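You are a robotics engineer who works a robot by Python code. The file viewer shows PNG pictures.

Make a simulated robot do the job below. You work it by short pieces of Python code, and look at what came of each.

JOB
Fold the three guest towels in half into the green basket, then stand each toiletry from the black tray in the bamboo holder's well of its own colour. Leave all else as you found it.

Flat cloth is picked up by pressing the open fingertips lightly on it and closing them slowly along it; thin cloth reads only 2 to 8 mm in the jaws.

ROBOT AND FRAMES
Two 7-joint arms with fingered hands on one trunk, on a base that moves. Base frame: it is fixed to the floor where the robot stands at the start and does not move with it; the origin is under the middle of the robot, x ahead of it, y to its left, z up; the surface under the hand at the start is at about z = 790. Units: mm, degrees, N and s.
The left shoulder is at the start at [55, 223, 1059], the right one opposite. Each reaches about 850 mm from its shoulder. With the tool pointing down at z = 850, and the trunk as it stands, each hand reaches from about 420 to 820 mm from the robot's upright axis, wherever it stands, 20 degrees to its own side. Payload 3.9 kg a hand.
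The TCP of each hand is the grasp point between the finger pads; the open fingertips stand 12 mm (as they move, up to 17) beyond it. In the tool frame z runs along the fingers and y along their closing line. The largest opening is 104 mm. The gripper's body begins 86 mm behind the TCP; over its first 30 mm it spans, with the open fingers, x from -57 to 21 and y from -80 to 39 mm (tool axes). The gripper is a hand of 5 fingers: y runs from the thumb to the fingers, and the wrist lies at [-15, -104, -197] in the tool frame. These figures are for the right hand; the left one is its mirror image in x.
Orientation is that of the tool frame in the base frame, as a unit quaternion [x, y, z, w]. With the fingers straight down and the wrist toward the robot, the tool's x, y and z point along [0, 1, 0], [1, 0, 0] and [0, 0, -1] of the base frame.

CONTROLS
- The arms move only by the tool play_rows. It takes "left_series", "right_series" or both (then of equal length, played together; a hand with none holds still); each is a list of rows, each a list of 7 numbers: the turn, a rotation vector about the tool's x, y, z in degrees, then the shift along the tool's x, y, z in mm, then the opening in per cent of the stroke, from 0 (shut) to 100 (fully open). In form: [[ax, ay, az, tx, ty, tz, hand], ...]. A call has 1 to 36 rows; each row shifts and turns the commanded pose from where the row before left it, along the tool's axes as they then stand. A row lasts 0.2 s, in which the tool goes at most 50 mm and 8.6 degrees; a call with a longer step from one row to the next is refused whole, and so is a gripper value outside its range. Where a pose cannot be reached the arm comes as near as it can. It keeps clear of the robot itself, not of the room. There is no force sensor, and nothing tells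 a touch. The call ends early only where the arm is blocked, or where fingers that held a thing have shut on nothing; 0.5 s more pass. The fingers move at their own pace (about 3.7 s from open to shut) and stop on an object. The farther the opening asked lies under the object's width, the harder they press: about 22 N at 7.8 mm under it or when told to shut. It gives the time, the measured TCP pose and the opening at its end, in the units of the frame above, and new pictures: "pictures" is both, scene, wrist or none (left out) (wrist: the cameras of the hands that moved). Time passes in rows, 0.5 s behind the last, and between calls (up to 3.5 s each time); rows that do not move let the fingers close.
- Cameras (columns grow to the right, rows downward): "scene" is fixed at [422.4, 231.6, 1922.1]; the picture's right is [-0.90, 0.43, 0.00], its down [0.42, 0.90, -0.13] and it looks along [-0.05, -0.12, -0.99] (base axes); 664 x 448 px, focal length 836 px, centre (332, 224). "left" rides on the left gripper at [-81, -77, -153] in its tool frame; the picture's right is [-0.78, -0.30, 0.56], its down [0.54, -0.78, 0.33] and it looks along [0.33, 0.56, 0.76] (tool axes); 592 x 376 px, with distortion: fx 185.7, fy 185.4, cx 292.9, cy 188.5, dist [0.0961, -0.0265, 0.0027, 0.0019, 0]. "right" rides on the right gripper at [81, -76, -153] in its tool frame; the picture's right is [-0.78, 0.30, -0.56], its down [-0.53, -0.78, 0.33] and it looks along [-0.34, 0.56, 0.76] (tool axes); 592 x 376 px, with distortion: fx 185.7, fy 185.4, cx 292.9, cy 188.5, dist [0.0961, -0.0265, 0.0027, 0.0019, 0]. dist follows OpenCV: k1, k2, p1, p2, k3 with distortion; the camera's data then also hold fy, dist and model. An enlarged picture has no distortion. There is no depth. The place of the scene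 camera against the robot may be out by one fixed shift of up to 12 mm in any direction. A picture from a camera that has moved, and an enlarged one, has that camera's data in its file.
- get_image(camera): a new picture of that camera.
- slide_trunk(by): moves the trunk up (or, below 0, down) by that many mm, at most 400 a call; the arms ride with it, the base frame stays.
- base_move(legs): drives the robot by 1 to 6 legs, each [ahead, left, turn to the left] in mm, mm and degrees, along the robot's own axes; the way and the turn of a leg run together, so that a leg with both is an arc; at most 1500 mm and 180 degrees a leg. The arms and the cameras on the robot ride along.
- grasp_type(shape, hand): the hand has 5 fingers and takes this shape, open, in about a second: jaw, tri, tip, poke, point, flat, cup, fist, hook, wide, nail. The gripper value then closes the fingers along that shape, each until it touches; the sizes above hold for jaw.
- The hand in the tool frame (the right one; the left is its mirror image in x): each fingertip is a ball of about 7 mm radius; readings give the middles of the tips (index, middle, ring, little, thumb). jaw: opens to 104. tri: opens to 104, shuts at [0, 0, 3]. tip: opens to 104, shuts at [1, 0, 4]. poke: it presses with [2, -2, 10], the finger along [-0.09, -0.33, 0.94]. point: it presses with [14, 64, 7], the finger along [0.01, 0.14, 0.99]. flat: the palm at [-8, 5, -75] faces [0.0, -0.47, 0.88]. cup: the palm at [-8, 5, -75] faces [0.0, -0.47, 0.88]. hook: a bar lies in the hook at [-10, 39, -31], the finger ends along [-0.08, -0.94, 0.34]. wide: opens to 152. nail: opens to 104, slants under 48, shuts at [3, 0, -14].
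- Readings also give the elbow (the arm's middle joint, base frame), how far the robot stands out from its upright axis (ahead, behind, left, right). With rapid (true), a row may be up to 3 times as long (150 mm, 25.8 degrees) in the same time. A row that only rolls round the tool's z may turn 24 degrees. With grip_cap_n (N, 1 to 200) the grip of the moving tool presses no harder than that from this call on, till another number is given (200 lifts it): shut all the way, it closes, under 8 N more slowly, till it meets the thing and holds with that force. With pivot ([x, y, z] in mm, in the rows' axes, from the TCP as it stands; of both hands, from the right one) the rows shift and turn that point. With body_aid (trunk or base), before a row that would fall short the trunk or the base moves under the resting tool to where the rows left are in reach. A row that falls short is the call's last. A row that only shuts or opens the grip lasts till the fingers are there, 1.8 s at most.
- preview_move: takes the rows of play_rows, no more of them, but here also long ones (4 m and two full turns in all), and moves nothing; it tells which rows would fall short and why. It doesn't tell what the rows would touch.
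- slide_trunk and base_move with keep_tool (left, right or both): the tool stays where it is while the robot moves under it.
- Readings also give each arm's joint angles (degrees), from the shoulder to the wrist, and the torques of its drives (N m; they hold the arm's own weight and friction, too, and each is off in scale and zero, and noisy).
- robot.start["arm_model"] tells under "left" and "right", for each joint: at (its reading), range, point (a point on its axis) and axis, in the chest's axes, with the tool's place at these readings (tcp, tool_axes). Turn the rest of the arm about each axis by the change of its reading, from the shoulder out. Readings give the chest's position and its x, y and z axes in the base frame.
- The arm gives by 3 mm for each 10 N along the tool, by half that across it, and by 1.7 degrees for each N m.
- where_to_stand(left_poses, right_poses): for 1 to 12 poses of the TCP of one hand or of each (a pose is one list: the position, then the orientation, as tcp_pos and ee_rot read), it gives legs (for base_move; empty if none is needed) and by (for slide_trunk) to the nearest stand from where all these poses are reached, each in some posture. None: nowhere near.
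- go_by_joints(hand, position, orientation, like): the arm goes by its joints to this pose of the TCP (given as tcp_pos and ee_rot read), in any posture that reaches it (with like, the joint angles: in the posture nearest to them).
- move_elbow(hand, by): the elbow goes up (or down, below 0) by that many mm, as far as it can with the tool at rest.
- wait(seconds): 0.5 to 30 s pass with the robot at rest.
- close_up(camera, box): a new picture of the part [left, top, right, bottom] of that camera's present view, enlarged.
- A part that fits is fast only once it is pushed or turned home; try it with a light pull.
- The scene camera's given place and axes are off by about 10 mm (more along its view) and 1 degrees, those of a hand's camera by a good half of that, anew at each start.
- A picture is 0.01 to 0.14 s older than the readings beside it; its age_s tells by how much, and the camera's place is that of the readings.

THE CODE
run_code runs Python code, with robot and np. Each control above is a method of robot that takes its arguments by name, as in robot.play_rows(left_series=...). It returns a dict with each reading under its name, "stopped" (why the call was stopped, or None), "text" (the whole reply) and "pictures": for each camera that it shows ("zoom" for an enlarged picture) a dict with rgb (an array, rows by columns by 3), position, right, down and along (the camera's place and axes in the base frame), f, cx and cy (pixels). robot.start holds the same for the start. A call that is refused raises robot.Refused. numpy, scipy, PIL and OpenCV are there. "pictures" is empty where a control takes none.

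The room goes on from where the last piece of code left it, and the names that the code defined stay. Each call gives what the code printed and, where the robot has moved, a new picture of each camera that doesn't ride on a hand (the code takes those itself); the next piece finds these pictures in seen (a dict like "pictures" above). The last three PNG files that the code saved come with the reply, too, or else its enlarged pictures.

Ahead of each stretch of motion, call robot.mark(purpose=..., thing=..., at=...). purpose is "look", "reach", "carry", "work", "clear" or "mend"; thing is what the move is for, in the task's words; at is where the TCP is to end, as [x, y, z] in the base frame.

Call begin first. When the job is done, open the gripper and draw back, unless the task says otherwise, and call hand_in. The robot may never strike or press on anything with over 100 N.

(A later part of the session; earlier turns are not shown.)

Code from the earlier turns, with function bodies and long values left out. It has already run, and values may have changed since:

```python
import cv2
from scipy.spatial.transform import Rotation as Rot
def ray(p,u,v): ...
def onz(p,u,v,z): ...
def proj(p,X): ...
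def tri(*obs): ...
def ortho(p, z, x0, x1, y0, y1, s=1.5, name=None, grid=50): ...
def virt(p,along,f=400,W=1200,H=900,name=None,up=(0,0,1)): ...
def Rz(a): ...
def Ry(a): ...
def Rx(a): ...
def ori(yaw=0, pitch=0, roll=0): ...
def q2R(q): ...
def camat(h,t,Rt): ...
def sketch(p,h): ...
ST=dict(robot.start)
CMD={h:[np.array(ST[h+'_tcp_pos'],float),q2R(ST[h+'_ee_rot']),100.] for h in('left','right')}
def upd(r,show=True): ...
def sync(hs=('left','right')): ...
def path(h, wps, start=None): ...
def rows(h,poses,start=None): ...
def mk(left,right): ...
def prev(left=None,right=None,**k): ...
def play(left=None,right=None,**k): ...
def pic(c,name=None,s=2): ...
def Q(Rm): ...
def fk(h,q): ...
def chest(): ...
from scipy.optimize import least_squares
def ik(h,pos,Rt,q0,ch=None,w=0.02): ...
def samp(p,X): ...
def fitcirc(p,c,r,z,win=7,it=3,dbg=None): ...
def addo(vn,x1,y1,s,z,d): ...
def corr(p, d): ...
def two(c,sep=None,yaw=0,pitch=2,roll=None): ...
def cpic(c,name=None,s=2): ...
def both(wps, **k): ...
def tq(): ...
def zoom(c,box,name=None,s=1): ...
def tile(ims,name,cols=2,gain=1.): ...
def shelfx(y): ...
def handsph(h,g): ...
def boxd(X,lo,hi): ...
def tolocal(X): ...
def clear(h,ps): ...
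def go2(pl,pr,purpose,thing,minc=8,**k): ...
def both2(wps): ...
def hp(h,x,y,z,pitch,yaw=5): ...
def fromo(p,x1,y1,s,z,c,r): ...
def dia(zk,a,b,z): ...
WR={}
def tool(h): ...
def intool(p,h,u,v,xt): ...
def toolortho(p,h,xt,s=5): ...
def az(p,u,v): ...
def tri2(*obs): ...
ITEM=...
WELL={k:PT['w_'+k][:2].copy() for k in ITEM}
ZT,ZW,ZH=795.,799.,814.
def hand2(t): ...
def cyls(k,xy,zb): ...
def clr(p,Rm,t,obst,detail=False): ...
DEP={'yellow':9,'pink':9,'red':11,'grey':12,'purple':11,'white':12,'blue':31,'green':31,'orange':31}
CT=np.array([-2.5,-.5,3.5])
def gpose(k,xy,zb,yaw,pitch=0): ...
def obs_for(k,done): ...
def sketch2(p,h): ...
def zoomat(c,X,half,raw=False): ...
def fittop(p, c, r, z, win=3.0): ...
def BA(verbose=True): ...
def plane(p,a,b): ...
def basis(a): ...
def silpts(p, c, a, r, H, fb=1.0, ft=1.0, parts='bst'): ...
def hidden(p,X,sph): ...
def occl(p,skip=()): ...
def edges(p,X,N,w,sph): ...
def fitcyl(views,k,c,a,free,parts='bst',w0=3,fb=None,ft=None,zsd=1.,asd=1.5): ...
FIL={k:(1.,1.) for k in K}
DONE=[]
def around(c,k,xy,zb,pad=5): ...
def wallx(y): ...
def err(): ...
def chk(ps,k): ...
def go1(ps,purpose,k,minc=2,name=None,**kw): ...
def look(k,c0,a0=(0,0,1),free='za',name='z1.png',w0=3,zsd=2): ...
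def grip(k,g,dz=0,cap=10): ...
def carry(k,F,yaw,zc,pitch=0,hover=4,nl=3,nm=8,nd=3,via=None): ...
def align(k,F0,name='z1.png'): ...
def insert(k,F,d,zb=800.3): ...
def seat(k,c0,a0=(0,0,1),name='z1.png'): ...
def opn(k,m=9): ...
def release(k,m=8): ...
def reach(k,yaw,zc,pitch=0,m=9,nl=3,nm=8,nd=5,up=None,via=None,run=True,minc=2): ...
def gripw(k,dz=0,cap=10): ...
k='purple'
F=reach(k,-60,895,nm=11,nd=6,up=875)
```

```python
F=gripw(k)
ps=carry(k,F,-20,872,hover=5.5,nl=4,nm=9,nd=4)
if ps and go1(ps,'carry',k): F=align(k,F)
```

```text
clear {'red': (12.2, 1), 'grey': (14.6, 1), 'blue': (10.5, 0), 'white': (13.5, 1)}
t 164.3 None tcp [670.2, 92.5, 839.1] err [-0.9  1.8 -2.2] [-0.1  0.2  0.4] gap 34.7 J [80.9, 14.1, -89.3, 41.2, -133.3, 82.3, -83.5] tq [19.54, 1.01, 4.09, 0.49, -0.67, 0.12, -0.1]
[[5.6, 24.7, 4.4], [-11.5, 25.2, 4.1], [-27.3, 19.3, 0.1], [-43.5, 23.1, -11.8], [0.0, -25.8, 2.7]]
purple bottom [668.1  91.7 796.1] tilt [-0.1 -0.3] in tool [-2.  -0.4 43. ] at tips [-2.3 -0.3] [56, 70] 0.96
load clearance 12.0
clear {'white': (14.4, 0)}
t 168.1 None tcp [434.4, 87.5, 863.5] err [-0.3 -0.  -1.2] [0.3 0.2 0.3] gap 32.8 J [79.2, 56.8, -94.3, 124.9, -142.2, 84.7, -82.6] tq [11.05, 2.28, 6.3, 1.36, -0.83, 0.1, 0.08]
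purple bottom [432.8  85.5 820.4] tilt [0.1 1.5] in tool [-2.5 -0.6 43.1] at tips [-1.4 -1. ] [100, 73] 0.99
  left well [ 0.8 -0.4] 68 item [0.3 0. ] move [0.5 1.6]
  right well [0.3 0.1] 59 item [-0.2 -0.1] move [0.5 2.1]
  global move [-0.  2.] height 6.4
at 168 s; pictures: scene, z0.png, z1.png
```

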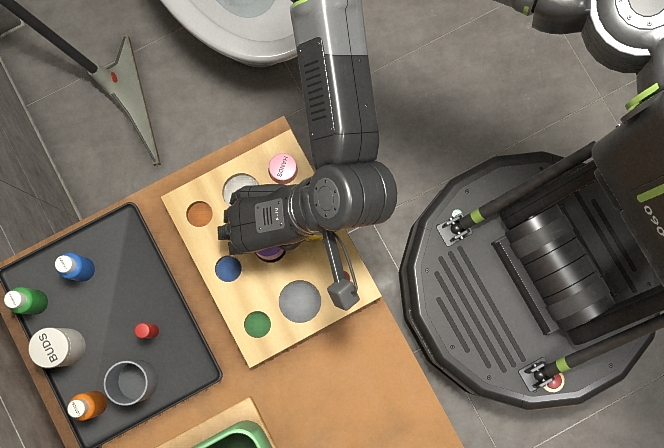

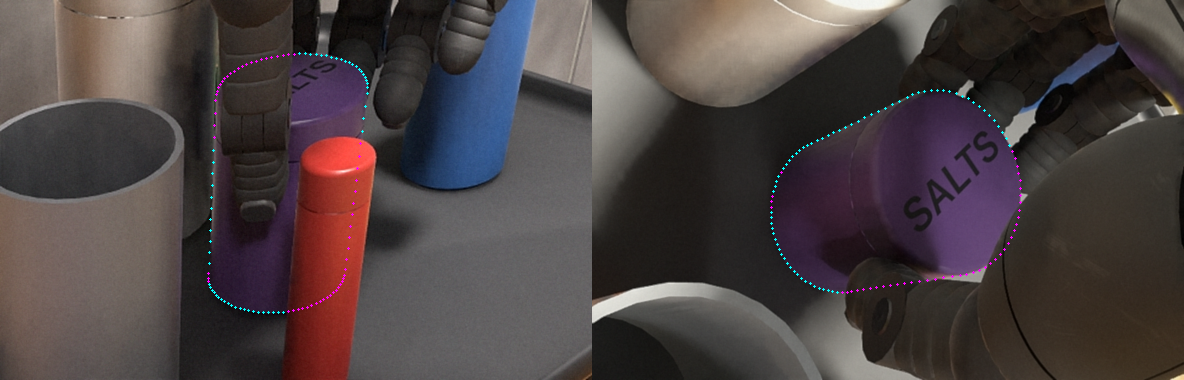

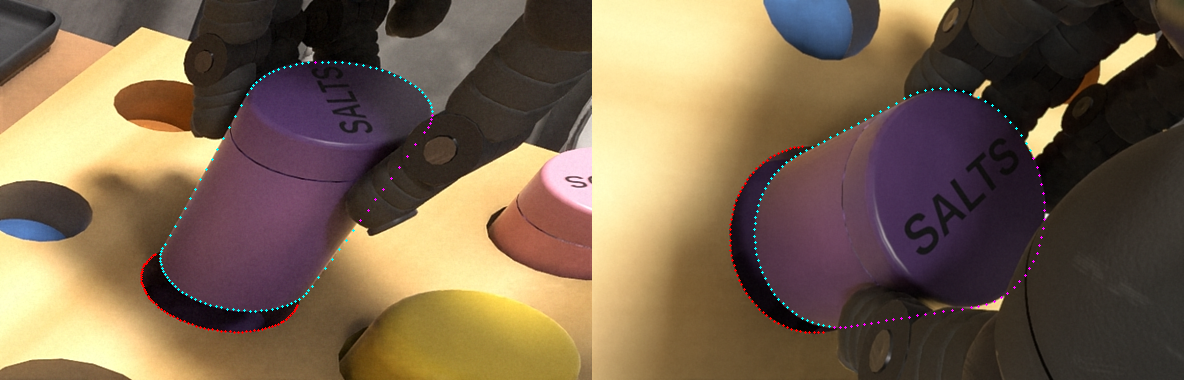

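```python
def insert(k,F,d,zb=799.8):
    p,Rc_,g=CMD['right'];h=F['c'][2]-ZH
    p1=p+[d[0],d[1],-(h-1.8)]
    if not go1(path('right',[(p1,Rc_,g,2)]),'carry',k,minc=-2): return
    F=align(k,F,'z0.png');res=np.mean(F['d'],0)
    if np.linalg.norm(res)>1.6 or np.linalg.norm(F['d'][0]-F['d'][1])>1.2: print('CHECK');return F
    dz=zb-F['c'][2];p2=p1+[res[0],res[1],0]
    W=([(p2,Rc_,g,1)] if np.linalg.norm(res)>.4 else [])+[(p2+[0,0,-4],Rc_,g,2),(p2+[0,0,dz],Rc_,g,3)]
    go1(path('right',W),'carry',k,minc=-2)
    t,Rm=tool('right');print('expected bottom',(t+Rm@F['ct']).round(1))
    return seat(k,t+Rm@F['ct'],Rm@F['at'])
G=insert(k,F,np.mean(F['d'],0))
```

```text
clear {}
t 169.2 None tcp [434.5, 88.8, 858.5] err [-0.7 -0.6 -1.6] [0.3 0.2 0.3] gap 32.8 J [78.6, 56.4, -94.6, 124.5, -142.9, 84.5, -82.2] tq [11.33, 1.79, 6.45, 1.68, -0.87, 0.13, 0.0]
purple bottom [433.   86.6 814.8] tilt [0.3 0.8] in tool [-2.7 -0.5 43.7] at tips [-1.9 -0.7] [100, 73] 0.97
  left well [ 0.6 -0.4] 57 item [0.3 0. ] move [0.1 0.5]
  right well [ 0.1 -0.1] 53 item [-0.3 -0.1] move [0.2 0.9]
  global move [-0.2  0.9] height 0.8
clear {}
t 171.1 None tcp [434.8, 90.0, 843.6] err [-0.5 -0.1 -1.5] [0.3 0.2 0.3] gap 32.8 J [76.9, 55.7, -95.5, 123.4, -145.0, 83.3, -81.3] tq [11.36, 2.16, 6.54, 1.69, -0.74, 0.19, -0.02]
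expected bottom [433.3  87.8 799.9]
purple bottom [434.5  85.9 799.2] off [ 1.7 -1.6] tilt [-0.8  2.1] [53, 35] 0.98
at 171 s; pictures: scene, z0.png, z1.png
```

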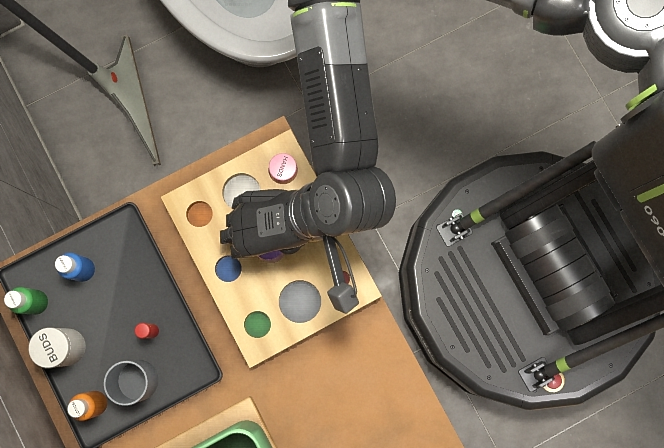

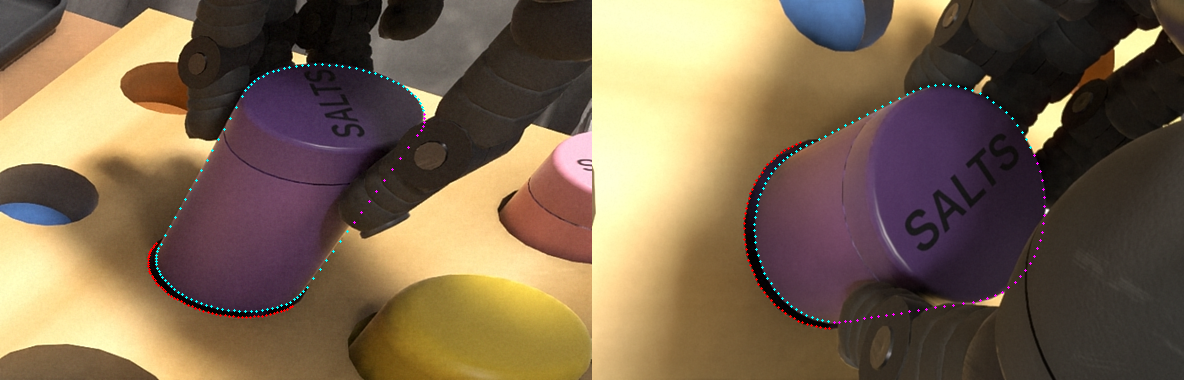

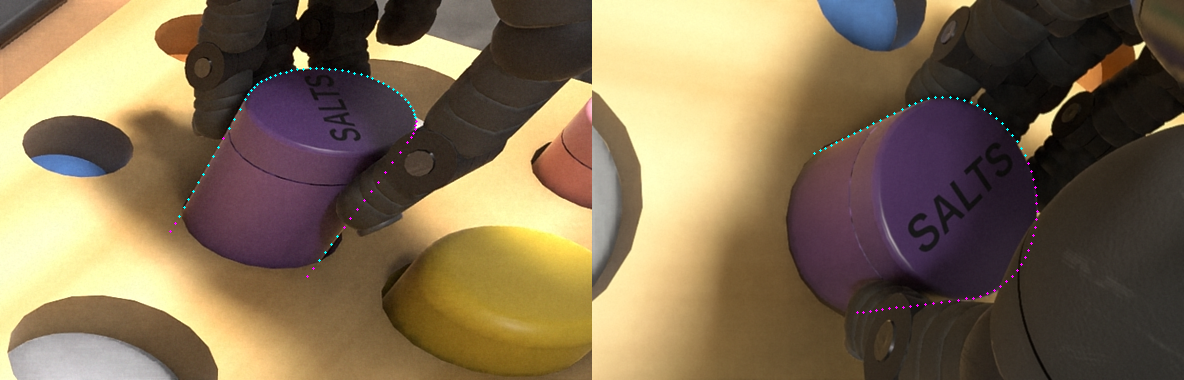

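```python
release('purple');k='red'
F=reach(k,-20,885,nm=8,nd=4,up=878,m=11)
```

```text
clear {'yellow': (12.6, 0)}
t 172.7 None tcp [434.8, 90.5, 843.6] err [-0.5  0.4 -1.5] [0.3 0.2 0.3] gap 48.2 J [76.9, 55.6, -95.5, 123.4, -145.0, 83.4, -81.3] tq [11.23, 2.27, 6.04, 2.15, -0.68, 0.18, -0.02]
own 4.3
clear {'purple': (3.0, 0)}
t 176.2 None tcp [623.6, 124.4, 846.7] err [-0.3  1.3 -2. ] [0.2 0.3 0.3] gap 31.3 J [80.4, 33.1, -90.6, 77.4, -135.0, 69.4, -101.8] tq [17.05, 0.8, 6.51, 1.03, -0.76, -0.02, 0.0]
red bottom [622.5 121.4 795.7] tilt [ 0. -0.] in tool [-3.2  0.3 50.9] at tips [-3.2 -0. ] [90, 85] 0.99
at 176 s; pictures: scene, z1.png
```

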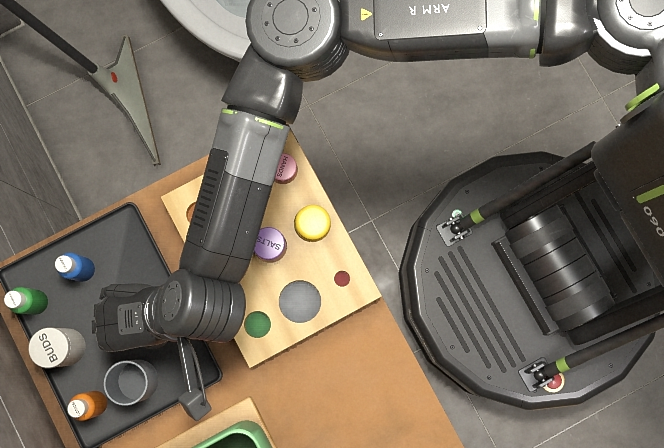

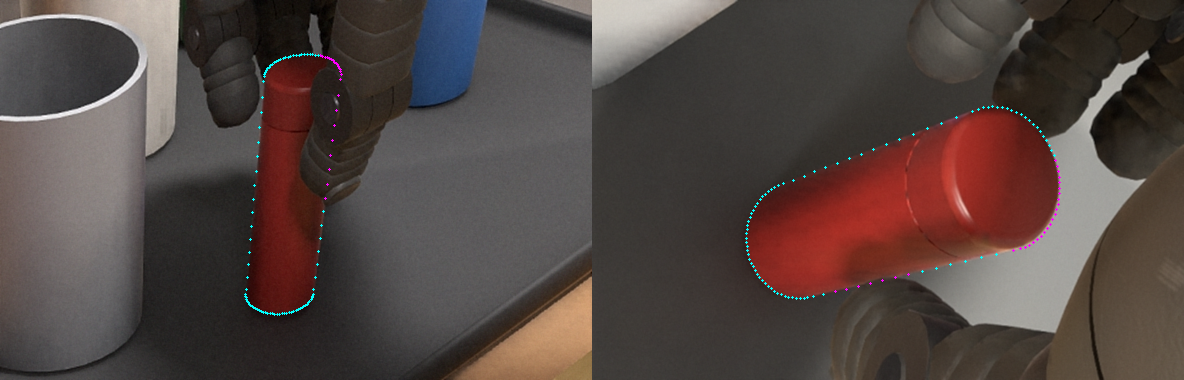

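```python
F=gripw(k,cap=8)
```

```text
clear {}
t 177.6 None tcp [623.6, 124.9, 847.0] err [-0.3  1.8 -1.7] [0.2 0.3 0.3] gap 15.2 J [80.5, 33.1, -90.6, 77.4, -135.0, 69.4, -101.8] tq [16.7, 1.56, 6.31, 1.1, -0.61, -0.13, -0.02]
[[6.3, 13.7, 4.1], [-11.2, 15.5, 3.9], [-27.8, 9.9, 0.0], [-41.8, 12.3, -12.9], [0.4, -13.0, 1.8]]
red bottom [622.9 122.1 795.9] tilt [ 1.6 -2. ] in tool [-3.   0.6 51.1] at tips [-4.   2.1] [86, 76] 0.98
at 178 s; pictures: scene, z0.png
```

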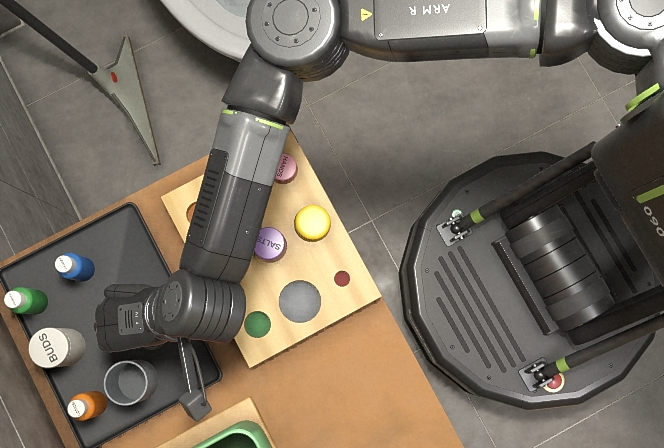

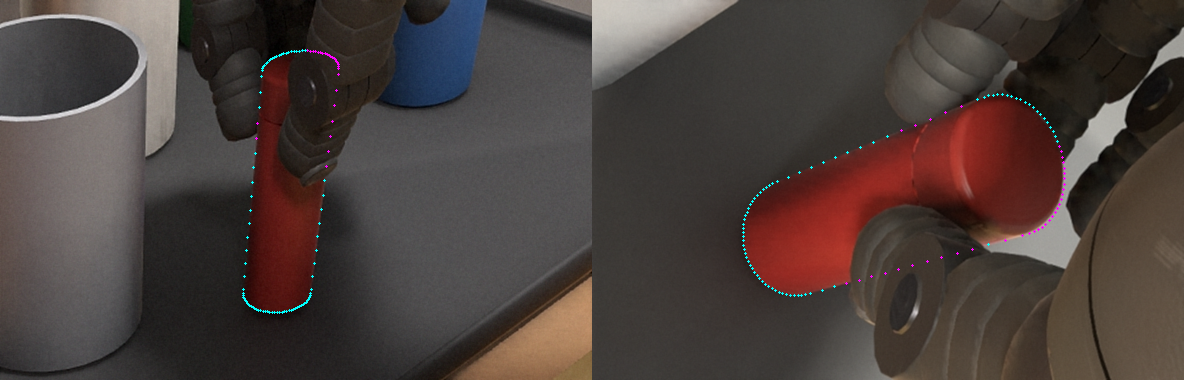

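```python
def level(Rm,at):
    a=Rm@at;ax=np.cross(a,[0,0,1]);return Rot.from_rotvec(ax/np.linalg.norm(ax)*np.arcsin(np.linalg.norm(ax))).as_matrix()@Rm
def carry(k,F,yaw,zc,pitch=0,hover=5.5,nl=3,nm=8,nd=3,via=None,lev=True):
    p0,R0_,g=CMD['right'];Rm=ori(yaw,pitch);e=err()*[.5,0,.7]
    if lev: Rm=level(Rm,F['at'])
    tgt=np.array([*WELL[k],ZH+hover])-Rm@F['ct']-e
    up=zc-F['c'][2];d=(tgt-p0)*[1,1,0];d/=np.linalg.norm(d)
    W=[(p0+[0,0,up*.85],R0_,g,nl)]
    if via is not None: W+=via
    W+=[(np.r_[tgt[:2]-d[:2]*4,tgt[2]+zc-ZH-hover],Rm,g,nm),(tgt,Rm,g,nd)]
    ps=path('right',W);m=99
    for p,Rr,_ in ps:
        b=p+Rr@F['ct']
        for j,cs in obs_for(k,DONE).items():
            for x,y,r,zt in cs: m=min(m,max(np.hypot(b[0]-x,b[1]-y)-r-ITEM[k][2],b[2]-zt))
    print('load clearance',round(m,1))
    return ps if m>4 else None
ps=carry(k,F,-15,850,nm=9)
if ps and go1(ps,'carry',k): F=align(k,F)
```

```text
load clearance 30.2
clear {}
t 181.1 None tcp [363.6, 171.7, 869.9] err [-0.9  0.6 -1.7] [0.3 0.2 0. ] gap 13.4 J [77.5, 42.7, -96.5, 135.8, -145.6, 101.8, -70.3] tq [11.34, 1.43, 5.45, 2.15, -0.65, 0.36, -0.01]
red bottom [364.9 166.4 818.3] tilt [-1.   0.3] in tool [-3.9  1.2 51.7] at tips [-4.7  1.6] [105, 78] 0.96
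  left well [ 0.8 -0.4] 67 item [ 0.2 -0.2] move [ 1.2 -0. ]
  right well [0.4 0.3] 62 item [-0.3  0.2] move [1.2 0.2]
  global move [0.5 0.1] height 4.3
at 181 s; pictures: scene, z1.png
```

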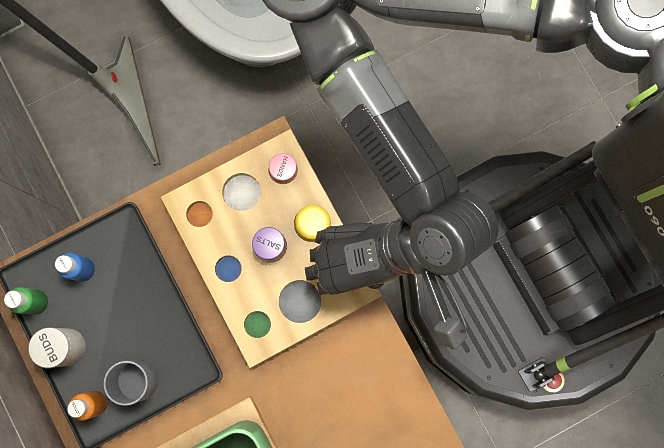

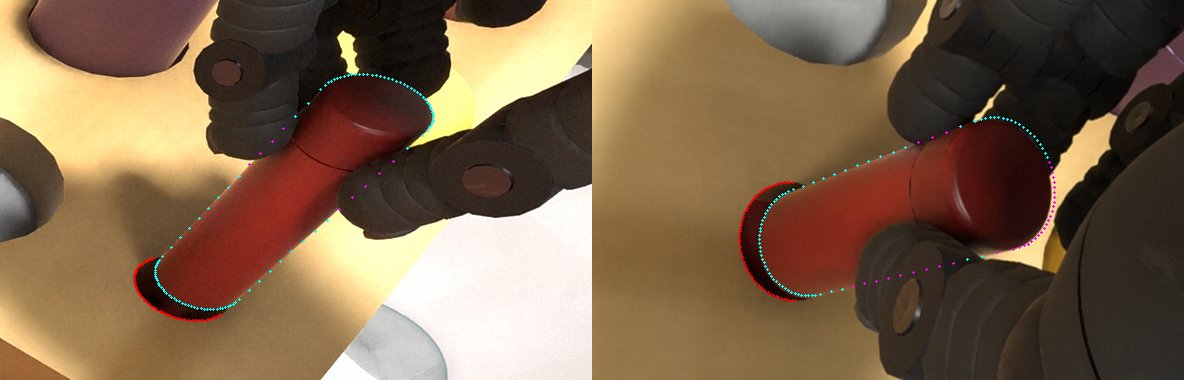

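```python
G=insert(k,F,np.mean(F['d'],0))
```

```text
clear {}
t 181.8 None tcp [364.9, 171.9, 867.8] err [-0.8  0.7 -1.3] [0.3 0.3 0. ] gap 13.4 J [77.4, 42.6, -96.7, 135.4, -145.9, 101.5, -70.4] tq [10.83, 1.37, 5.29, 2.2, -0.72, 0.26, -0.05]
red bottom [365.1 169.4 814.9] tilt [ 0.6 -6.3] in tool [-1.4 -0.6 53. ] at tips [-7.5  2.7] [86, 66] 0.82
  left well [ 0.6 -0.1] 7 item [0.1 0.2] move [ 0.9 -3. ]
  right well [0.1 0.1] 14 item [-0.1 -0.1] move [ 0.6 -2.6]
  global move [ 0.3 -2.8] height 0.9
CHECK
at 182 s; pictures: scene, z0.png
```

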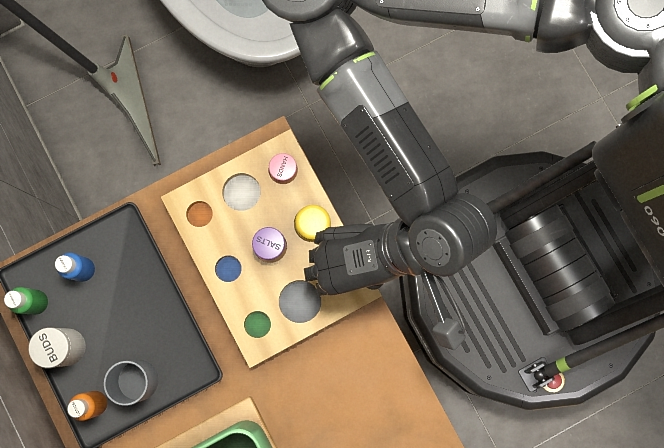

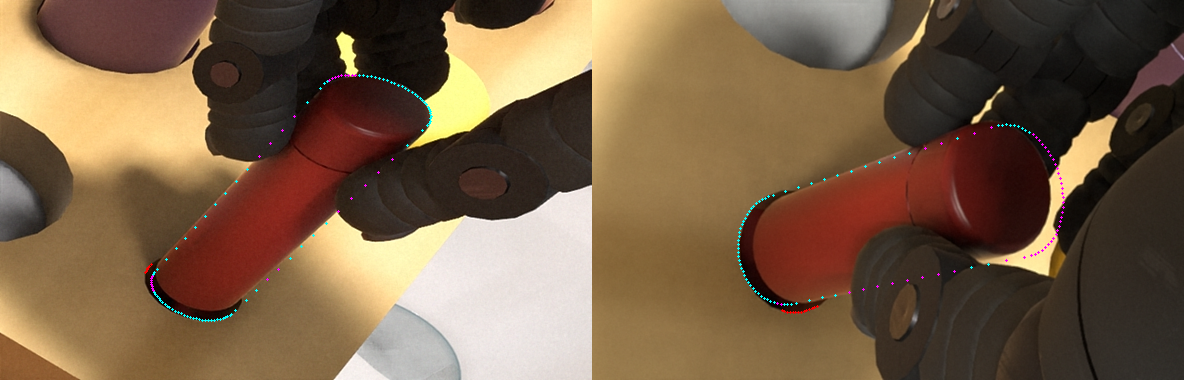

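```python
_look=look
def look(k,c0,a0=(0,0,1),free='za',name='z1.png',w0=None,zsd=2): return _look(k,c0,a0,free,name,w0 or W0_[0],zsd)
W0_=[3]
def fitcyl(views,k,c,a,free,parts='bst',w0=3,fb=None,ft=None,zsd=1.,asd=1.5,_f=fitcyl):
    return _f(views,k,c,a,free,parts,w0,fb,ft,zsd,asd) if w0>1.2 else fitcyl1(views,k,c,a,free,parts,zsd,asd)
def fitcyl1(views,k,c,a,free,parts,zsd,asd):
    r=ITEM[k][2];H=ITEM[k][3]-ZT-(22 if k in('blue','green','orange') else 0);fb,ft=FIL[k]
    c0=np.array(c,float);a0,e1,e2=basis(np.array(a,float));x=np.zeros(6)
    sd=np.array([1,1,min(zsd,.5) if 'z' in free else 1e-3,.5 if 'a' in free else 1e-3,.5 if 'a' in free else 1e-3,1e-3])
    mod=lambda x:(c0+x[:3],a0+np.radians(x[3])*e1+np.radians(x[4])*e2,r+x[5]);sp=[occl(p,(k,)) for p in views]
    for w in(.9,.7,.6):
        E=[edges(p,*silpts(p,*mod(x),H,fb,ft,parts)[:2],w,s) for p,s in zip(views,sp)]
        f=lambda x:np.concatenate([(((proj(p,silpts(p,*mod(x),H,fb,ft,parts)[0])-e[0])*e[1]).sum(1)/e[3]/.3)[e[2]] for p,e in zip(views,E)]+[x/sd])
        s=least_squares(f,x,loss='cauchy',x_scale=sd);x=s.x
    c,a,rr=mod(x);ims=[]
    for p,e in zip(views,E):
        im=p['rgb'].copy()
        for u,ok in zip(proj(p,silpts(p,c,a,rr,H,fb,ft,parts)[0]),e[2]): cv2.circle(im,(int(round(u[0])),int(round(u[1]))),1,(0,255,255) if ok else (255,0,255),-1)
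        ims.append(im)
    return dict(c=c,a=a/np.linalg.norm(a),r=rr,n=[int(e[2].sum()) for e in E],inl=float((np.abs(s.fun[:-6])<1.5).mean()),ims=ims)
def finish(k,F,res,zb=799.8):
    p1,Rc_,g=CMD['right'];dz=zb-F['c'][2];p2=p1+[res[0],res[1],0]
    W=([(p2,Rc_,g,1)] if np.linalg.norm(res)>.4 else [])+[(p2+[0,0,-4],Rc_,g,2),(p2+[0,0,dz],Rc_,g,3)]
    go1(path('right',W),'carry',k,minc=-2)
    t,Rm=tool('right');print('expected bottom',(t+Rm@F['ct']).round(1))
    return seat(k,t+Rm@F['ct'],Rm@F['at'])
def recheck(k,F):
    t,Rm=tool('right');W0_[0]=1;F2=look(k,t+Rm@F['ct'],Rm@F['at'],name='z0.png');W0_[0]=3
    res=F['goal']-F2['c'][:2];print('residual',res.round(1));return F2,res
F['goal']=F['c'][:2]+np.mean(F['d'],0)
F2,res=recheck(k,F)
if np.linalg.norm(res)<1: G=finish(k,F2,res)
def insert(k,F,d,zb=799.8):
    p,Rc_,g=CMD['right'];h=F['c'][2]-ZH;F['goal']=F['c'][:2]+d
    if not go1(path('right',[(p+[d[0],d[1],-(h-2)],Rc_,g,2)]),'carry',k,minc=-2): return
    F2,res=recheck(k,F)
    if np.linalg.norm(res)>1.5: print('CHECK');return F2
    return finish(k,F2,res,zb)
```

```text
red bottom [366.  166.4 816. ] tilt [-0.9  0.2] in tool [-4.1  1.1 51.9] at tips [-5.   1.7] [105, 74] 0.99
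residual [0.  0.1]
clear {}
t 183.2 None tcp [365.2, 171.7, 851.9] err [-0.5  0.4 -1. ] [0.4 0.2 0. ] gap 13.4 J [75.7, 42.5, -98.3, 134.2, -148.6, 100.0, -69.9] tq [10.86, 1.37, 5.37, 2.25, -0.73, 0.46, 0.05]
expected bottom [366.4 166.4 800.1]
red bottom [366.9 164.6 800.1] off [ 1.5 -2. ] tilt [-1.3  2.2] [59, 35] 0.82
at 183 s; pictures: scene, z0.png, z1.png
```

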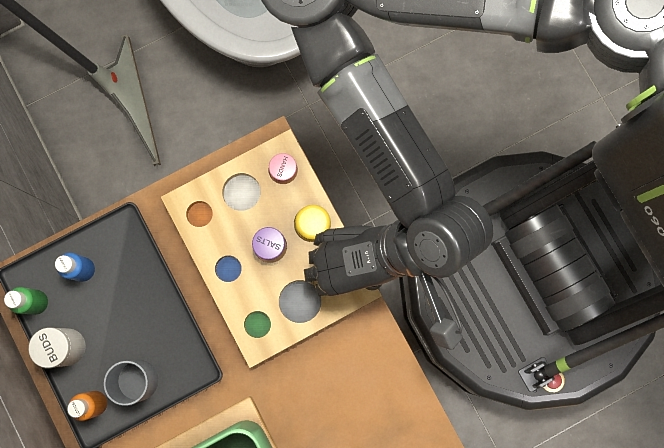

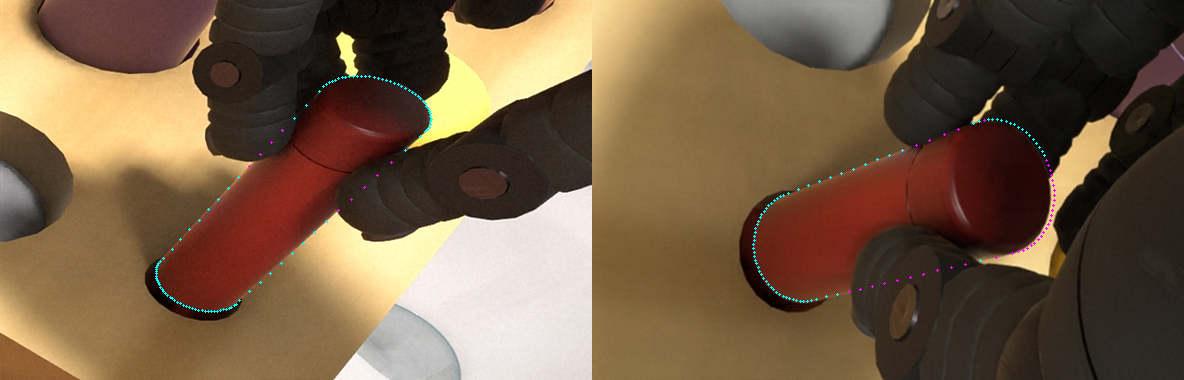

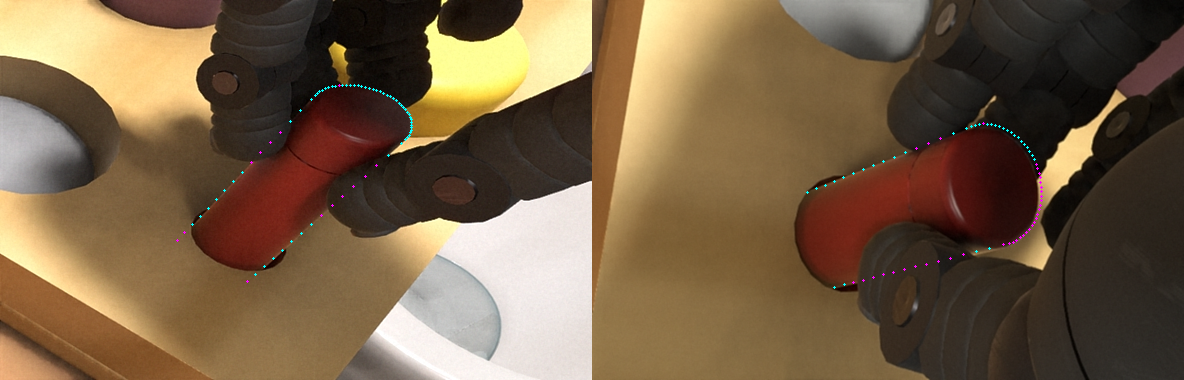

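```python
release('red')
def sweep(k,xy,zb,yw,pt,dn,up,m=4):
    ob=obs_for(k,dn);p,Rm=gpose(k,xy,zb,yw,pt);d={}
    for dz in np.linspace(0,up,5):
        for j,v in clr(p+[0,0,dz],Rm,ITEM[k][2]+7+m,ob,True).items(): d[j]=min(d.get(j,99),v)
    return ','.join(f'{j[:3]}{v:.0f}' for j,v in d.items() if v<12)
dn=list(DONE)
for k,pts in(('blue',[0]),('green',[4,8,12]),('white',[0,5]),('orange',[0,6,10,14]),('grey',[0])):
    for pt in pts:
        print('pick',k,pt,' | '.join(f"{yw}:"+sweep(k,ITEM[k][:2],ZT,yw,pt,dn,DEP[k]+16) for yw in range(-55,11,5)))
    print(' place',k,' | '.join(f"{yw}:"+sweep(k,WELL[k],ZW,yw,pts[len(pts)//2],dn,DEP[k]+16) for yw in range(-55,11,5)))
    dn.append(k)
print('grey first');dn=list(DONE)+['blue','green','white']
for pt in(0,6,10): print(pt,' | '.join(f"{yw}:"+sweep('grey',ITEM['grey'][:2],ZT,yw,pt,dn,28) for yw in [-50,-45,-40,-35,-30,70,80,90]))
for pt in(0,6,10): print('orange after',pt,' | '.join(f"{yw}:"+sweep('orange',ITEM['orange'][:2],ZT,yw,pt,dn+['grey'],47) for yw in range(-35,11,5)))
```

```text
clear {}
t 184.6 None tcp [365.1, 172.1, 851.9] err [-0.6  0.8 -1. ] [0.4 0.2 0. ] gap 26.8 J [75.7, 42.4, -98.3, 134.2, -148.6, 100.1, -69.9] tq [11.2, 1.69, 5.28, 2.27, -0.75, 0.37, 0.06]
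pick blue 0 -55: | -50: | -45: | -40: | -35: | -30: | -25: | -20: | -15: | -10: | -5: | 0: | 5:gre11 | 10:gre9
 place blue -55: | -50: | -45: | -40: | -35: | -30: | -25: | -20:pur11 | -15:pur9 | -10:pur8 | -5:pur7 | 0:pur6 | 5:pur6 | 10:pur6
pick green 4 -55:wal-0,whi5 | -50:wal8,whi8 | -45:wal6,whi10 | -40:wal4 | -35:wal2 | -30:wal1 | -25:wal-0 | -20:wal-1 | -15:wal-3 | -10:wal-4 | -5:wal-6 | 0:wal-7 | 5:wal-8 | 10:wal-8
pick green 8 -55:wal5,whi4 | -50:wal9,whi6 | -45:wal8,whi9 | -40:wal6 | -35:wal5 | -30:wal3 | -25:wal3 | -20:wal2 | -15:wal0 | -10:wal-1 | -5:wal-3 | 0:wal-4 | 5:wal-4 | 10:wal-5
pick green 12 -55:wal11,whi1 | -50:wal11,whi4 | -45:wal10,whi7 | -40:wal8,whi11 | -35:wal7 | -30:wal6 | -25:wal5 | -20:wal5 | -15:wal4 | -10:wal2 | -5:wal1 | 0:wal-0 | 5:wal-1 | 10:wal-1
 place green -55: | -50: | -45: | -40: | -35: | -30: | -25: | -20: | -15: | -10: | -5: | 0: | 5: | 10:
pick white 0 -55:wal5 | -50: | -45: | -40:wal10 | -35:wal8 | -30:wal7 | -25:wal6 | -20:wal5 | -15:wal2 | -10:wal0 | -5:wal-1 | 0:wal-2 | 5:wal-3 | 10:wal-3
pick white 5 -55: | -50: | -45: | -40: | -35:wal11 | -30:wal10 | -25:wal9 | -20:wal8 | -15:wal6 | -10:wal4 | -5:wal3 | 0:wal2 | 5:wal1 | 10:wal1
 place white -55: | -50: | -45: | -40: | -35: | -30: | -25: | -20: | -15: | -10: | -5: | 0: | 5: | 10:
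pick orange 0 -55:wal5,she-40 | -50:she-38 | -45:she-35 | -40:she-29,gre10 | -35:wal11,she-23,gre8 | -30:wal10,she-16,gre5 | -25:wal9,she-8,gre2 | -20:wal8,she-0,gre0 | -15:wal5,she8,gre-2 | -10:wal4,gre-4 | -5:wal2,gre-5 | 0:wal1,gre-6 | 5:wal0,gre-7 | 10:wal0,gre-7
pick orange 6 -55:she-29 | -50:she-29 | -45:she-29 | -40:she-27,gre9 | -35:she-24,gre6 | -30:she-18,gre3 | -25:she-11,gre0 | -20:wal12,she-2,gre-3 | -15:wal10,she7,gre-5 | -10:wal8,gre-7 | -5:wal7,gre-8 | 0:wal6,gre-8 | 5:wal5,gre-8 | 10:wal5,gre-8
pick orange 10 -55:she-20 | -50:she-20 | -45:she-20 | -40:she-20,gre9 | -35:she-18,gre6 | -30:she-15,gre3 | -25:she-9,gre-1 | -20:she-1,gre-4 | -15:she8,gre-6 | -10:wal11,gre-9 | -5:wal10,gre-10 | 0:wal9,gre-10 | 5:wal8,gre-10 | 10:wal8,gre-10
pick orange 14 -55:she-10 | -50:she-10 | -45:she-10 | -40:she-10,gre9 | -35:she-10,gre5 | -30:she-8,gre1 | -25:she-4,gre-2 | -20:she3,gre-5 | -15:she12,gre-7 | -10:gre-9 | -5:gre-10 | 0:gre-10 | 5:gre-10 | 10:wal12,gre-10
 place orange -55: | -50: | -45: | -40:whi11 | -35:whi8 | -30:whi4 | -25:whi1 | -20:whi-2 | -15:whi-5 | -10:whi-8 | -5:whi-10 | 0:whi-10 | 5:whi-10 | 10:whi-10
pick grey 0 -55:she-25 | -50:she-24 | -45:she-22 | -40:she-19 | -35:she-14 | -30:she-8 | -25:she-1 | -20:she6 | -15: | -10: | -5: | 0: | 5: | 10:
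 place grey -55:pur10 | -50:pur10 | -45:pur11 | -40:gre10 | -35:gre7 | -30:gre3 | -25:gre0 | -20:gre-2 | -15:gre-3 | -10:red11,gre-4 | -5:red9,gre-3 | 0:red7,gre-2 | 5:red7,gre-5 | 10:red7,gre-7
grey first
0 -50:she-24 | -45:she-22 | -40:she-19,ora10 | -35:she-14,ora6 | -30:she-8,ora3 | 70:ora4 | 80:ora12 | 90:
6 -50:she-14 | -45:she-14 | -40:she-13,ora10 | -35:she-10,ora7 | -30:she-6,ora4 | 70:ora4 | 80: | 90:
10 -50:she-4 | -45:she-4 | -40:she-4,ora11 | -35:she-4,ora8 | -30:she-1,ora5 | 70:ora3 | 80: | 90:
orange after 0 -35:wal11,she-23 | -30:wal10,she-16 | -25:wal9,she-8 | -20:wal8,she-0 | -15:wal5,she8 | -10:wal4 | -5:wal2 | 0:wal1 | 5:wal0 | 10:wal0
orange after 6 -35:she-24 | -30:she-18 | -25:she-11 | -20:wal12,she-2 | -15:wal10,she7 | -10:wal8 | -5:wal7 | 0:wal6 | 5:wal5 | 10:wal5
orange after 10 -35:she-18 | -30:she-15 | -25:she-9 | -20:she-1 | -15:she8 | -10:wal11 | -5:wal10 | 0:wal9 | 5:wal8 | 10:wal8
at 185 s; pictures: scene
```

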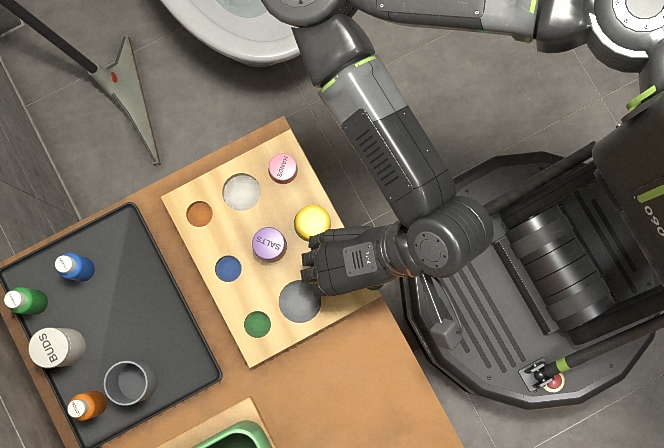

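```python
RL=[0]
def ori_(yaw,pitch): return ori(yaw,pitch,RL[0])
def gpose(k,xy,zb,yaw,pitch=0):
    Rm=ori(yaw,pitch,RL[0]);c=np.array([xy[0],xy[1],zb+ITEM[k][3]-ZT-DEP[k]]);return c-Rm@CT,Rm
dn=list(DONE)+['blue','green','white']
for rl in(10,15,20):
    RL[0]=rl
    print('orange',rl,' | '.join(f"{yw}:"+sweep('orange',ITEM['orange'][:2],ZT,yw,0,dn,47) for yw in range(-55,-24,5)))
    print('  place',' | '.join(f"{yw}:"+sweep('orange',WELL['orange'],ZW,yw,0,dn,47) for yw in range(-55,-24,5)))
    print('grey',rl,' | '.join(f"{yw}:"+sweep('grey',ITEM['grey'][:2],ZT,yw,0,dn+['orange'],28) for yw in range(-55,-9,5)))
    print('  place',' | '.join(f"{yw}:"+sweep('grey',WELL['grey'],ZW,yw,0,dn+['orange'],28) for yw in range(-55,-24,5)))
    print('green',rl,' | '.join(f"{yw}:"+sweep('green',ITEM['green'][:2],ZT,yw,0,DONE+['blue'],47) for yw in range(-60,-24,5)))
    print('white',rl,' | '.join(f"{yw}:"+sweep('white',ITEM['white'][:2],ZT,yw,0,DONE+['blue','green'],28) for yw in range(-60,-24,5)))
RL[0]=0
k='blue';F=reach(k,-25,900,nl=4,nm=12,nd=5,up=888,m=10)
```

```text
orange 10 -55:she-27 | -50:she-21 | -45:she-13,gre10 | -40:she-5,gre7 | -35:she4,gre4 | -30:gre2 | -25:wal12,gre-0
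  place -55: | -50: | -45:whi11 | -40:whi8 | -35:whi5 | -30:whi2 | -25:whi-0
grey 10 -55:she-15 | -50:she-10 | -45:she-4 | -40:she3 | -35:she11 | -30: | -25: | -20: | -15: | -10:
  place -55:pur7 | -50:pur7 | -45:pur6 | -40:pur6,gre12 | -35:pur6,gre8 | -30:pur7,gre5 | -25:pur8,gre2
green 10 -60:wal10,whi8 | -55:whi10 | -50:wal11 | -45:wal9 | -40:wal6 | -35:wal4 | -30:wal2 | -25:wal1
white 10 -60: | -55: | -50: | -45: | -40: | -35: | -30:wal11 | -25:wal9
orange 15 -55:she-17 | -50:she-10,gre11 | -45:she-1,gre8 | -40:she8,gre5 | -35:gre3 | -30:gre0 | -25:gre-2
  place -55: | -50:whi11 | -45:whi8 | -40:whi5 | -35:whi3 | -30:whi0 | -25:whi-2
grey 15 -55:she-6 | -50:she0 | -45:she7 | -40: | -35: | -30: | -25: | -20: | -15: | -10:
  place -55:pur6 | -50:pur3 | -45:pur2 | -40:pur2,gre12 | -35:pur2,gre9 | -30:pur3,gre6 | -25:pur5,gre3
green 15 -60:whi9 | -55:whi12 | -50: | -45:wal11 | -40:wal9 | -35:wal6 | -30:wal4 | -25:wal2
white 15 -60: | -55: | -50: | -45: | -40: | -35: | -30: | -25:wal11
orange 20 -55:she-7 | -50:she2,gre9 | -45:she12,gre6 | -40:gre4 | -35:gre1 | -30:gre-1 | -25:gre-3
  place -55:whi12 | -50:whi9 | -45:whi6 | -40:whi3 | -35:whi0 | -30:whi-2 | -25:whi-4
grey 20 -55:she4 | -50:she12 | -45: | -40: | -35: | -30: | -25: | -20: | -15: | -10:
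  place -55:pur4 | -50:pur1 | -45:pur-1 | -40:pur-2 | -35:pur-1,gre9 | -30:pur-0,gre6 | -25:pur2,gre4
green 20 -60:whi10 | -55: | -50: | -45: | -40:wal11 | -35:wal8 | -30:wal6 | -25:wal4
white 20 -60: | -55: | -50: | -45: | -40: | -35: | -30: | -25:
own 3.6
clear {'red': (6.2, 0)}
t 189.3 None tcp [674.8, 10.7, 849.3] err [ 0.2  2.2 -1.9] [0.1 0.1 0.6] gap 42.0 J [81.5, 36.3, -90.1, 60.4, -128.2, 59.6, -115.4] tq [17.3, 1.39, 5.8, 0.22, -0.65, -0.33, 0.05]
blue bottom [673.4   7.  795.2] tilt [0. 0.] in tool [-4.1  0.4 54.1] at tips [-4.   0.3] [66, 62] 0.99
at 189 s; pictures: scene, z1.png
```

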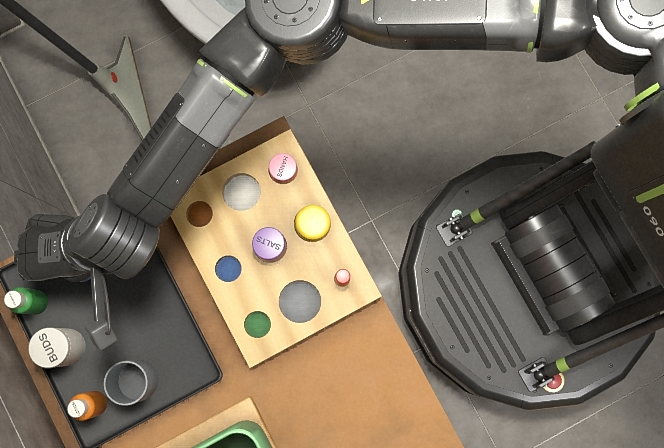

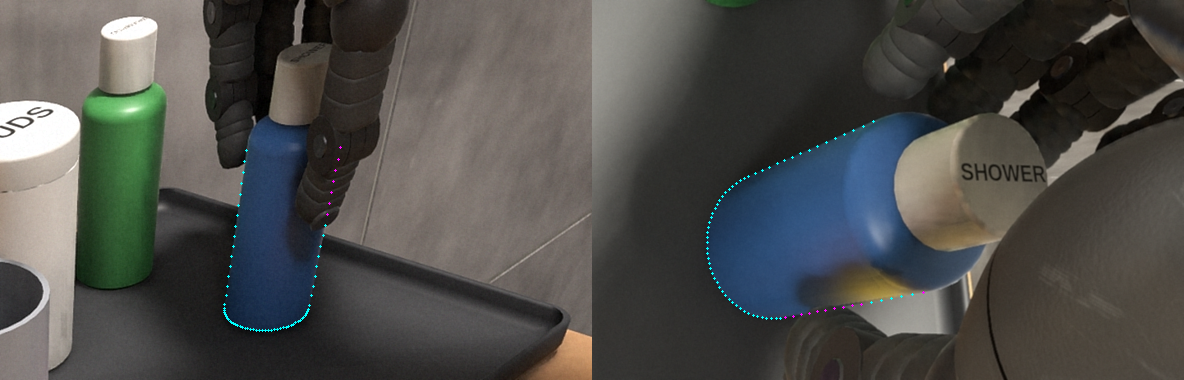

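```python
def gripc(k,F,cap=10,ideal=(-2.7,.2)):
    p,Rm,g0=CMD['right'];mid=F['ct']+F['at']*(3.5-F['ct'][2])/F['at'][2]
    d=Rm@np.r_[mid[:2]-ideal,0];d[2]=0;g=max(0,(2*ITEM[k][2]-10.5)/1.04);nd=np.linalg.norm(d)>1
    if nd: p=p+d
    go1(([(p,Rm,g0)] if nd else [])+[(p,Rm,g)]*2,'reach',k,minc=-99,grip_cap_n=cap);print(ST['right_fingertips'])
    return look(k,[*ITEM[k][:2],ZT],zsd=.5,name='z0.png')
F=gripc(k,F)
ps=carry(k,F,-30,845,nm=7)
if ps and go1(ps,'carry',k): F=align(k,F)
```

```text
clear {}
t 190.8 None tcp [674.1, 9.3, 848.8] err [-0.   2.  -2.4] [0.1 0.1 0.6] gap 27.8 J [81.4, 36.5, -90.1, 60.5, -128.2, 59.6, -115.4] tq [17.71, 1.56, 6.33, 0.75, -0.63, -0.29, 0.0]
[[6.1, 20.4, 3.5], [-11.2, 19.9, 3.8], [-28.5, 15.2, 1.1], [-42.0, 16.8, -13.2], [-0.2, -21.4, 2.3]]
blue bottom [673.1   6.7 795.7] tilt [0.4 0.1] in tool [-2.9  0.3 53.1] at tips [-2.6  0.5] [68, 60] 0.98
load clearance 25.5
clear {}
t 194.1 None tcp [495.6, 94.7, 873.1] err [-0.8  1.1 -1.2] [0.2 0.2 0.4] gap 26.2 J [81.5, 48.1, -92.1, 111.2, -137.8, 88.1, -79.9] tq [13.34, 1.89, 6.5, 1.18, -0.89, 0.18, 0.03]
blue bottom [494.9  95.3 822.2] tilt [-2.9  3. ] in tool [-0.2 -0.8 50.9] at tips [ 1.1 -4.2] [65, 57] 0.83
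  left well [ 0.8 -0.5] 65 item [ 0.1 -0. ] move [ 1.2 -4.7]
  right well [0. 0.] 0 item [-0.6  0.2] move [ 1.2 -4.5]
  global move [ 0.6 -4.2] height 8.2
at 194 s; pictures: scene, z0.png, z1.png
```

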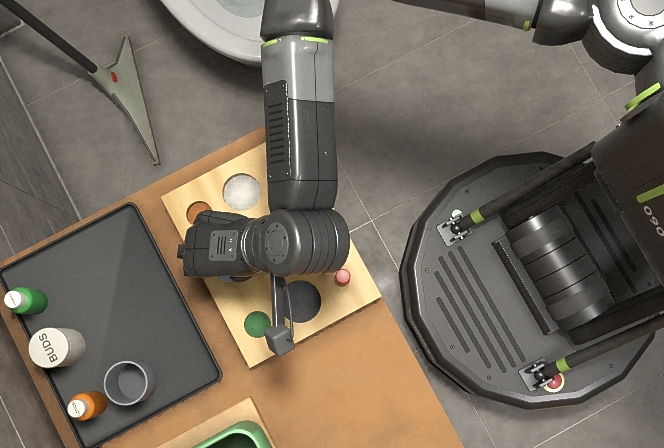

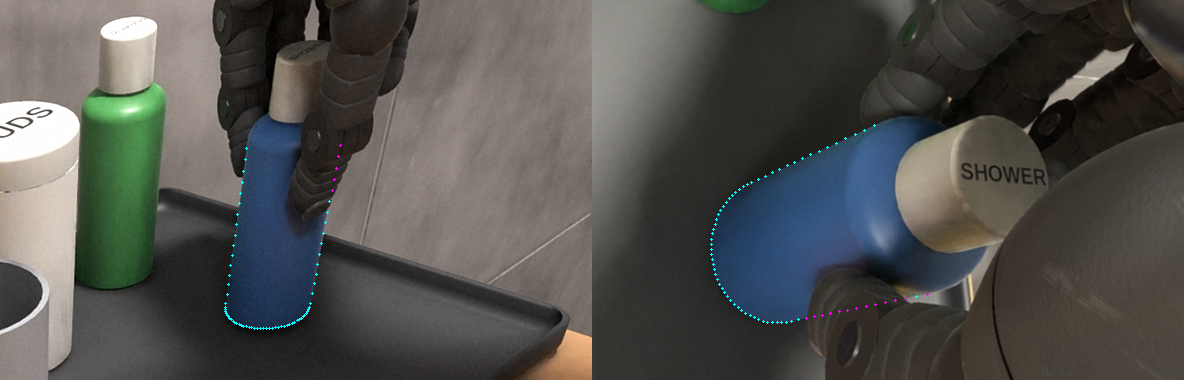

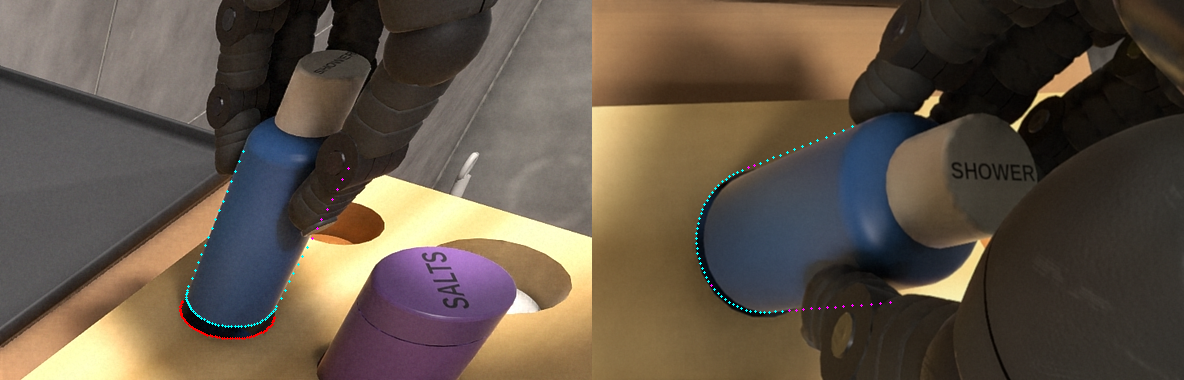

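```python
Fp=dict(ct=np.array([-2.9,.3,53.1]),at=np.array([.3,.2,-49.6])/49.6)
def align(k,F0,name='z1.png'):
    t,Rm=tool('right');c=t+Rm@F0['ct'];a=Rm@F0['at'];parts='bs' if k in('blue','green','orange') else 'bst'
    V=[around(cm,k,c[:2],c[2],9) for cm in('left','right')]
    F=fitcyl1(V,k,c,a,'za',parts,.5,.5);F=fitcyl1(V,k,F['c'],F['a'],'za',parts,.5,.5);F['V']=V;F['ct']=Rm.T@(F['c']-t);F['at']=Rm.T@F['a']
    print(k,'bottom',F['c'].round(1),'tilt',np.degrees(F['a'][:2]).round(1),'in tool',F['ct'].round(1),F['n'],round(F['inl'],2))
    out=[]
    for p,im in zip(V,F['ims']):
        th=np.linspace(0,2*np.pi,120,endpoint=False);U=np.c_[np.cos(th),np.sin(th),0*th];c=np.r_[WELL[k]+[.4,-.3],ZH];R_=WR[k]
        hull=cv2.convexHull(proj(p,silpts(p,F['c'],F['a'],F['r'],ITEM[k][3]-ZT,1,1)[0]).astype(np.float32));sp=occl(p,(k,))
        for w in(1.2,.9,.7):
            X=c+U*R_;e,n,ok,s=edges(p,X,U,w,sp)
            ok&=np.array([cv2.pointPolygonTest(hull,tuple(map(float,u)),True)<-(w*s+2) for u in proj(p,X)])
            sol=least_squares(lambda x:np.r_[(((proj(p,np.r_[x,ZH]+U*R_)-e)*n).sum(1)/s/.3)[ok],(x-WELL[k])/2],c[:2],loss='cauchy');c=np.r_[sol.x,ZH]
        for u,o_ in zip(proj(p,c+U*R_),ok):
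            if o_: cv2.circle(im,(int(round(u[0])),int(round(u[1]))),1,(255,0,0),-1)
        G=fitcyl1([p],k,F['c'],F['a'],'',parts,.5,.5)
        d=c[:2]-G['c'][:2];out.append(d);print(' ',p['cam'],'well',(c[:2]-WELL[k]).round(1),int(ok.sum()),'item',(G['c']-F['c'])[:2].round(1),'move',d.round(1))
    F['d']=out;tile(F['ims'],name);print('  global move',(WELL[k]-F['c'][:2]).round(1),'height',round(F['c'][2]-ZH,1))
    return F
F=align(k,Fp)
```

```text
blue bottom [494.8  93.1 820.3] tilt [-0.4  1.1] in tool [-2.2  0.1 52.8] [57, 57] 0.96
  left well [ 0.8 -0.5] 64 item [0.6 0.2] move [ 0.9 -2.7]
  right well [-0.4 -0.3] 42 item [-0.2 -0.1] move [ 0.5 -2.2]
  global move [ 0.7 -2. ] height 6.3
at 194 s; pictures: z1.png
```

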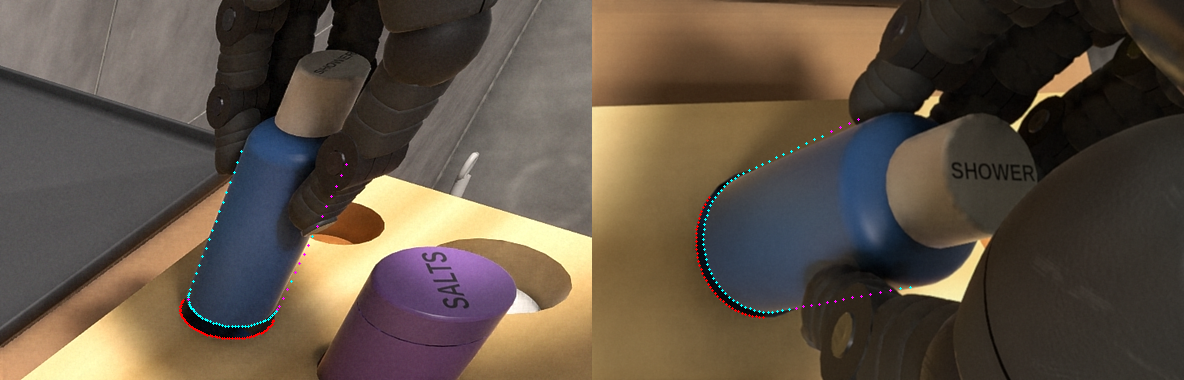

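```python
G=insert(k,F,np.mean(F['d'],0))
```

```text
clear {}
t 194.9 None tcp [496.7, 92.1, 868.6] err [-0.4  1.  -1.4] [0.2 0.2 0.3] gap 26.3 J [81.0, 48.3, -92.4, 110.7, -138.3, 87.5, -80.0] tq [13.04, 2.17, 6.85, 1.01, -0.73, 0.11, -0.05]
blue bottom [496.3  90.3 815.8] tilt [-1.2  0.9] in tool [-2.1  0.5 52.7] at tips [-1.6 -0.8] [65, 59] 0.97
residual [-0.8  0.3]
clear {}
t 196.5 None tcp [496.2, 92.9, 852.3] err [-0.2  1.4 -1.7] [0.3 0.1 0.4] gap 26.3 J [79.4, 47.9, -93.2, 109.9, -140.1, 86.1, -79.0] tq [12.93, 1.44, 6.46, 0.81, -0.74, 0.18, 0.02]
expected bottom [495.9  91.2 799.5]
blue bottom [495.9  90.4 798.3] off [ 0.3 -0.7] tilt [-1.5  1.1] [19, 19] 0.97
at 197 s; pictures: scene, z0.png, z1.png
```

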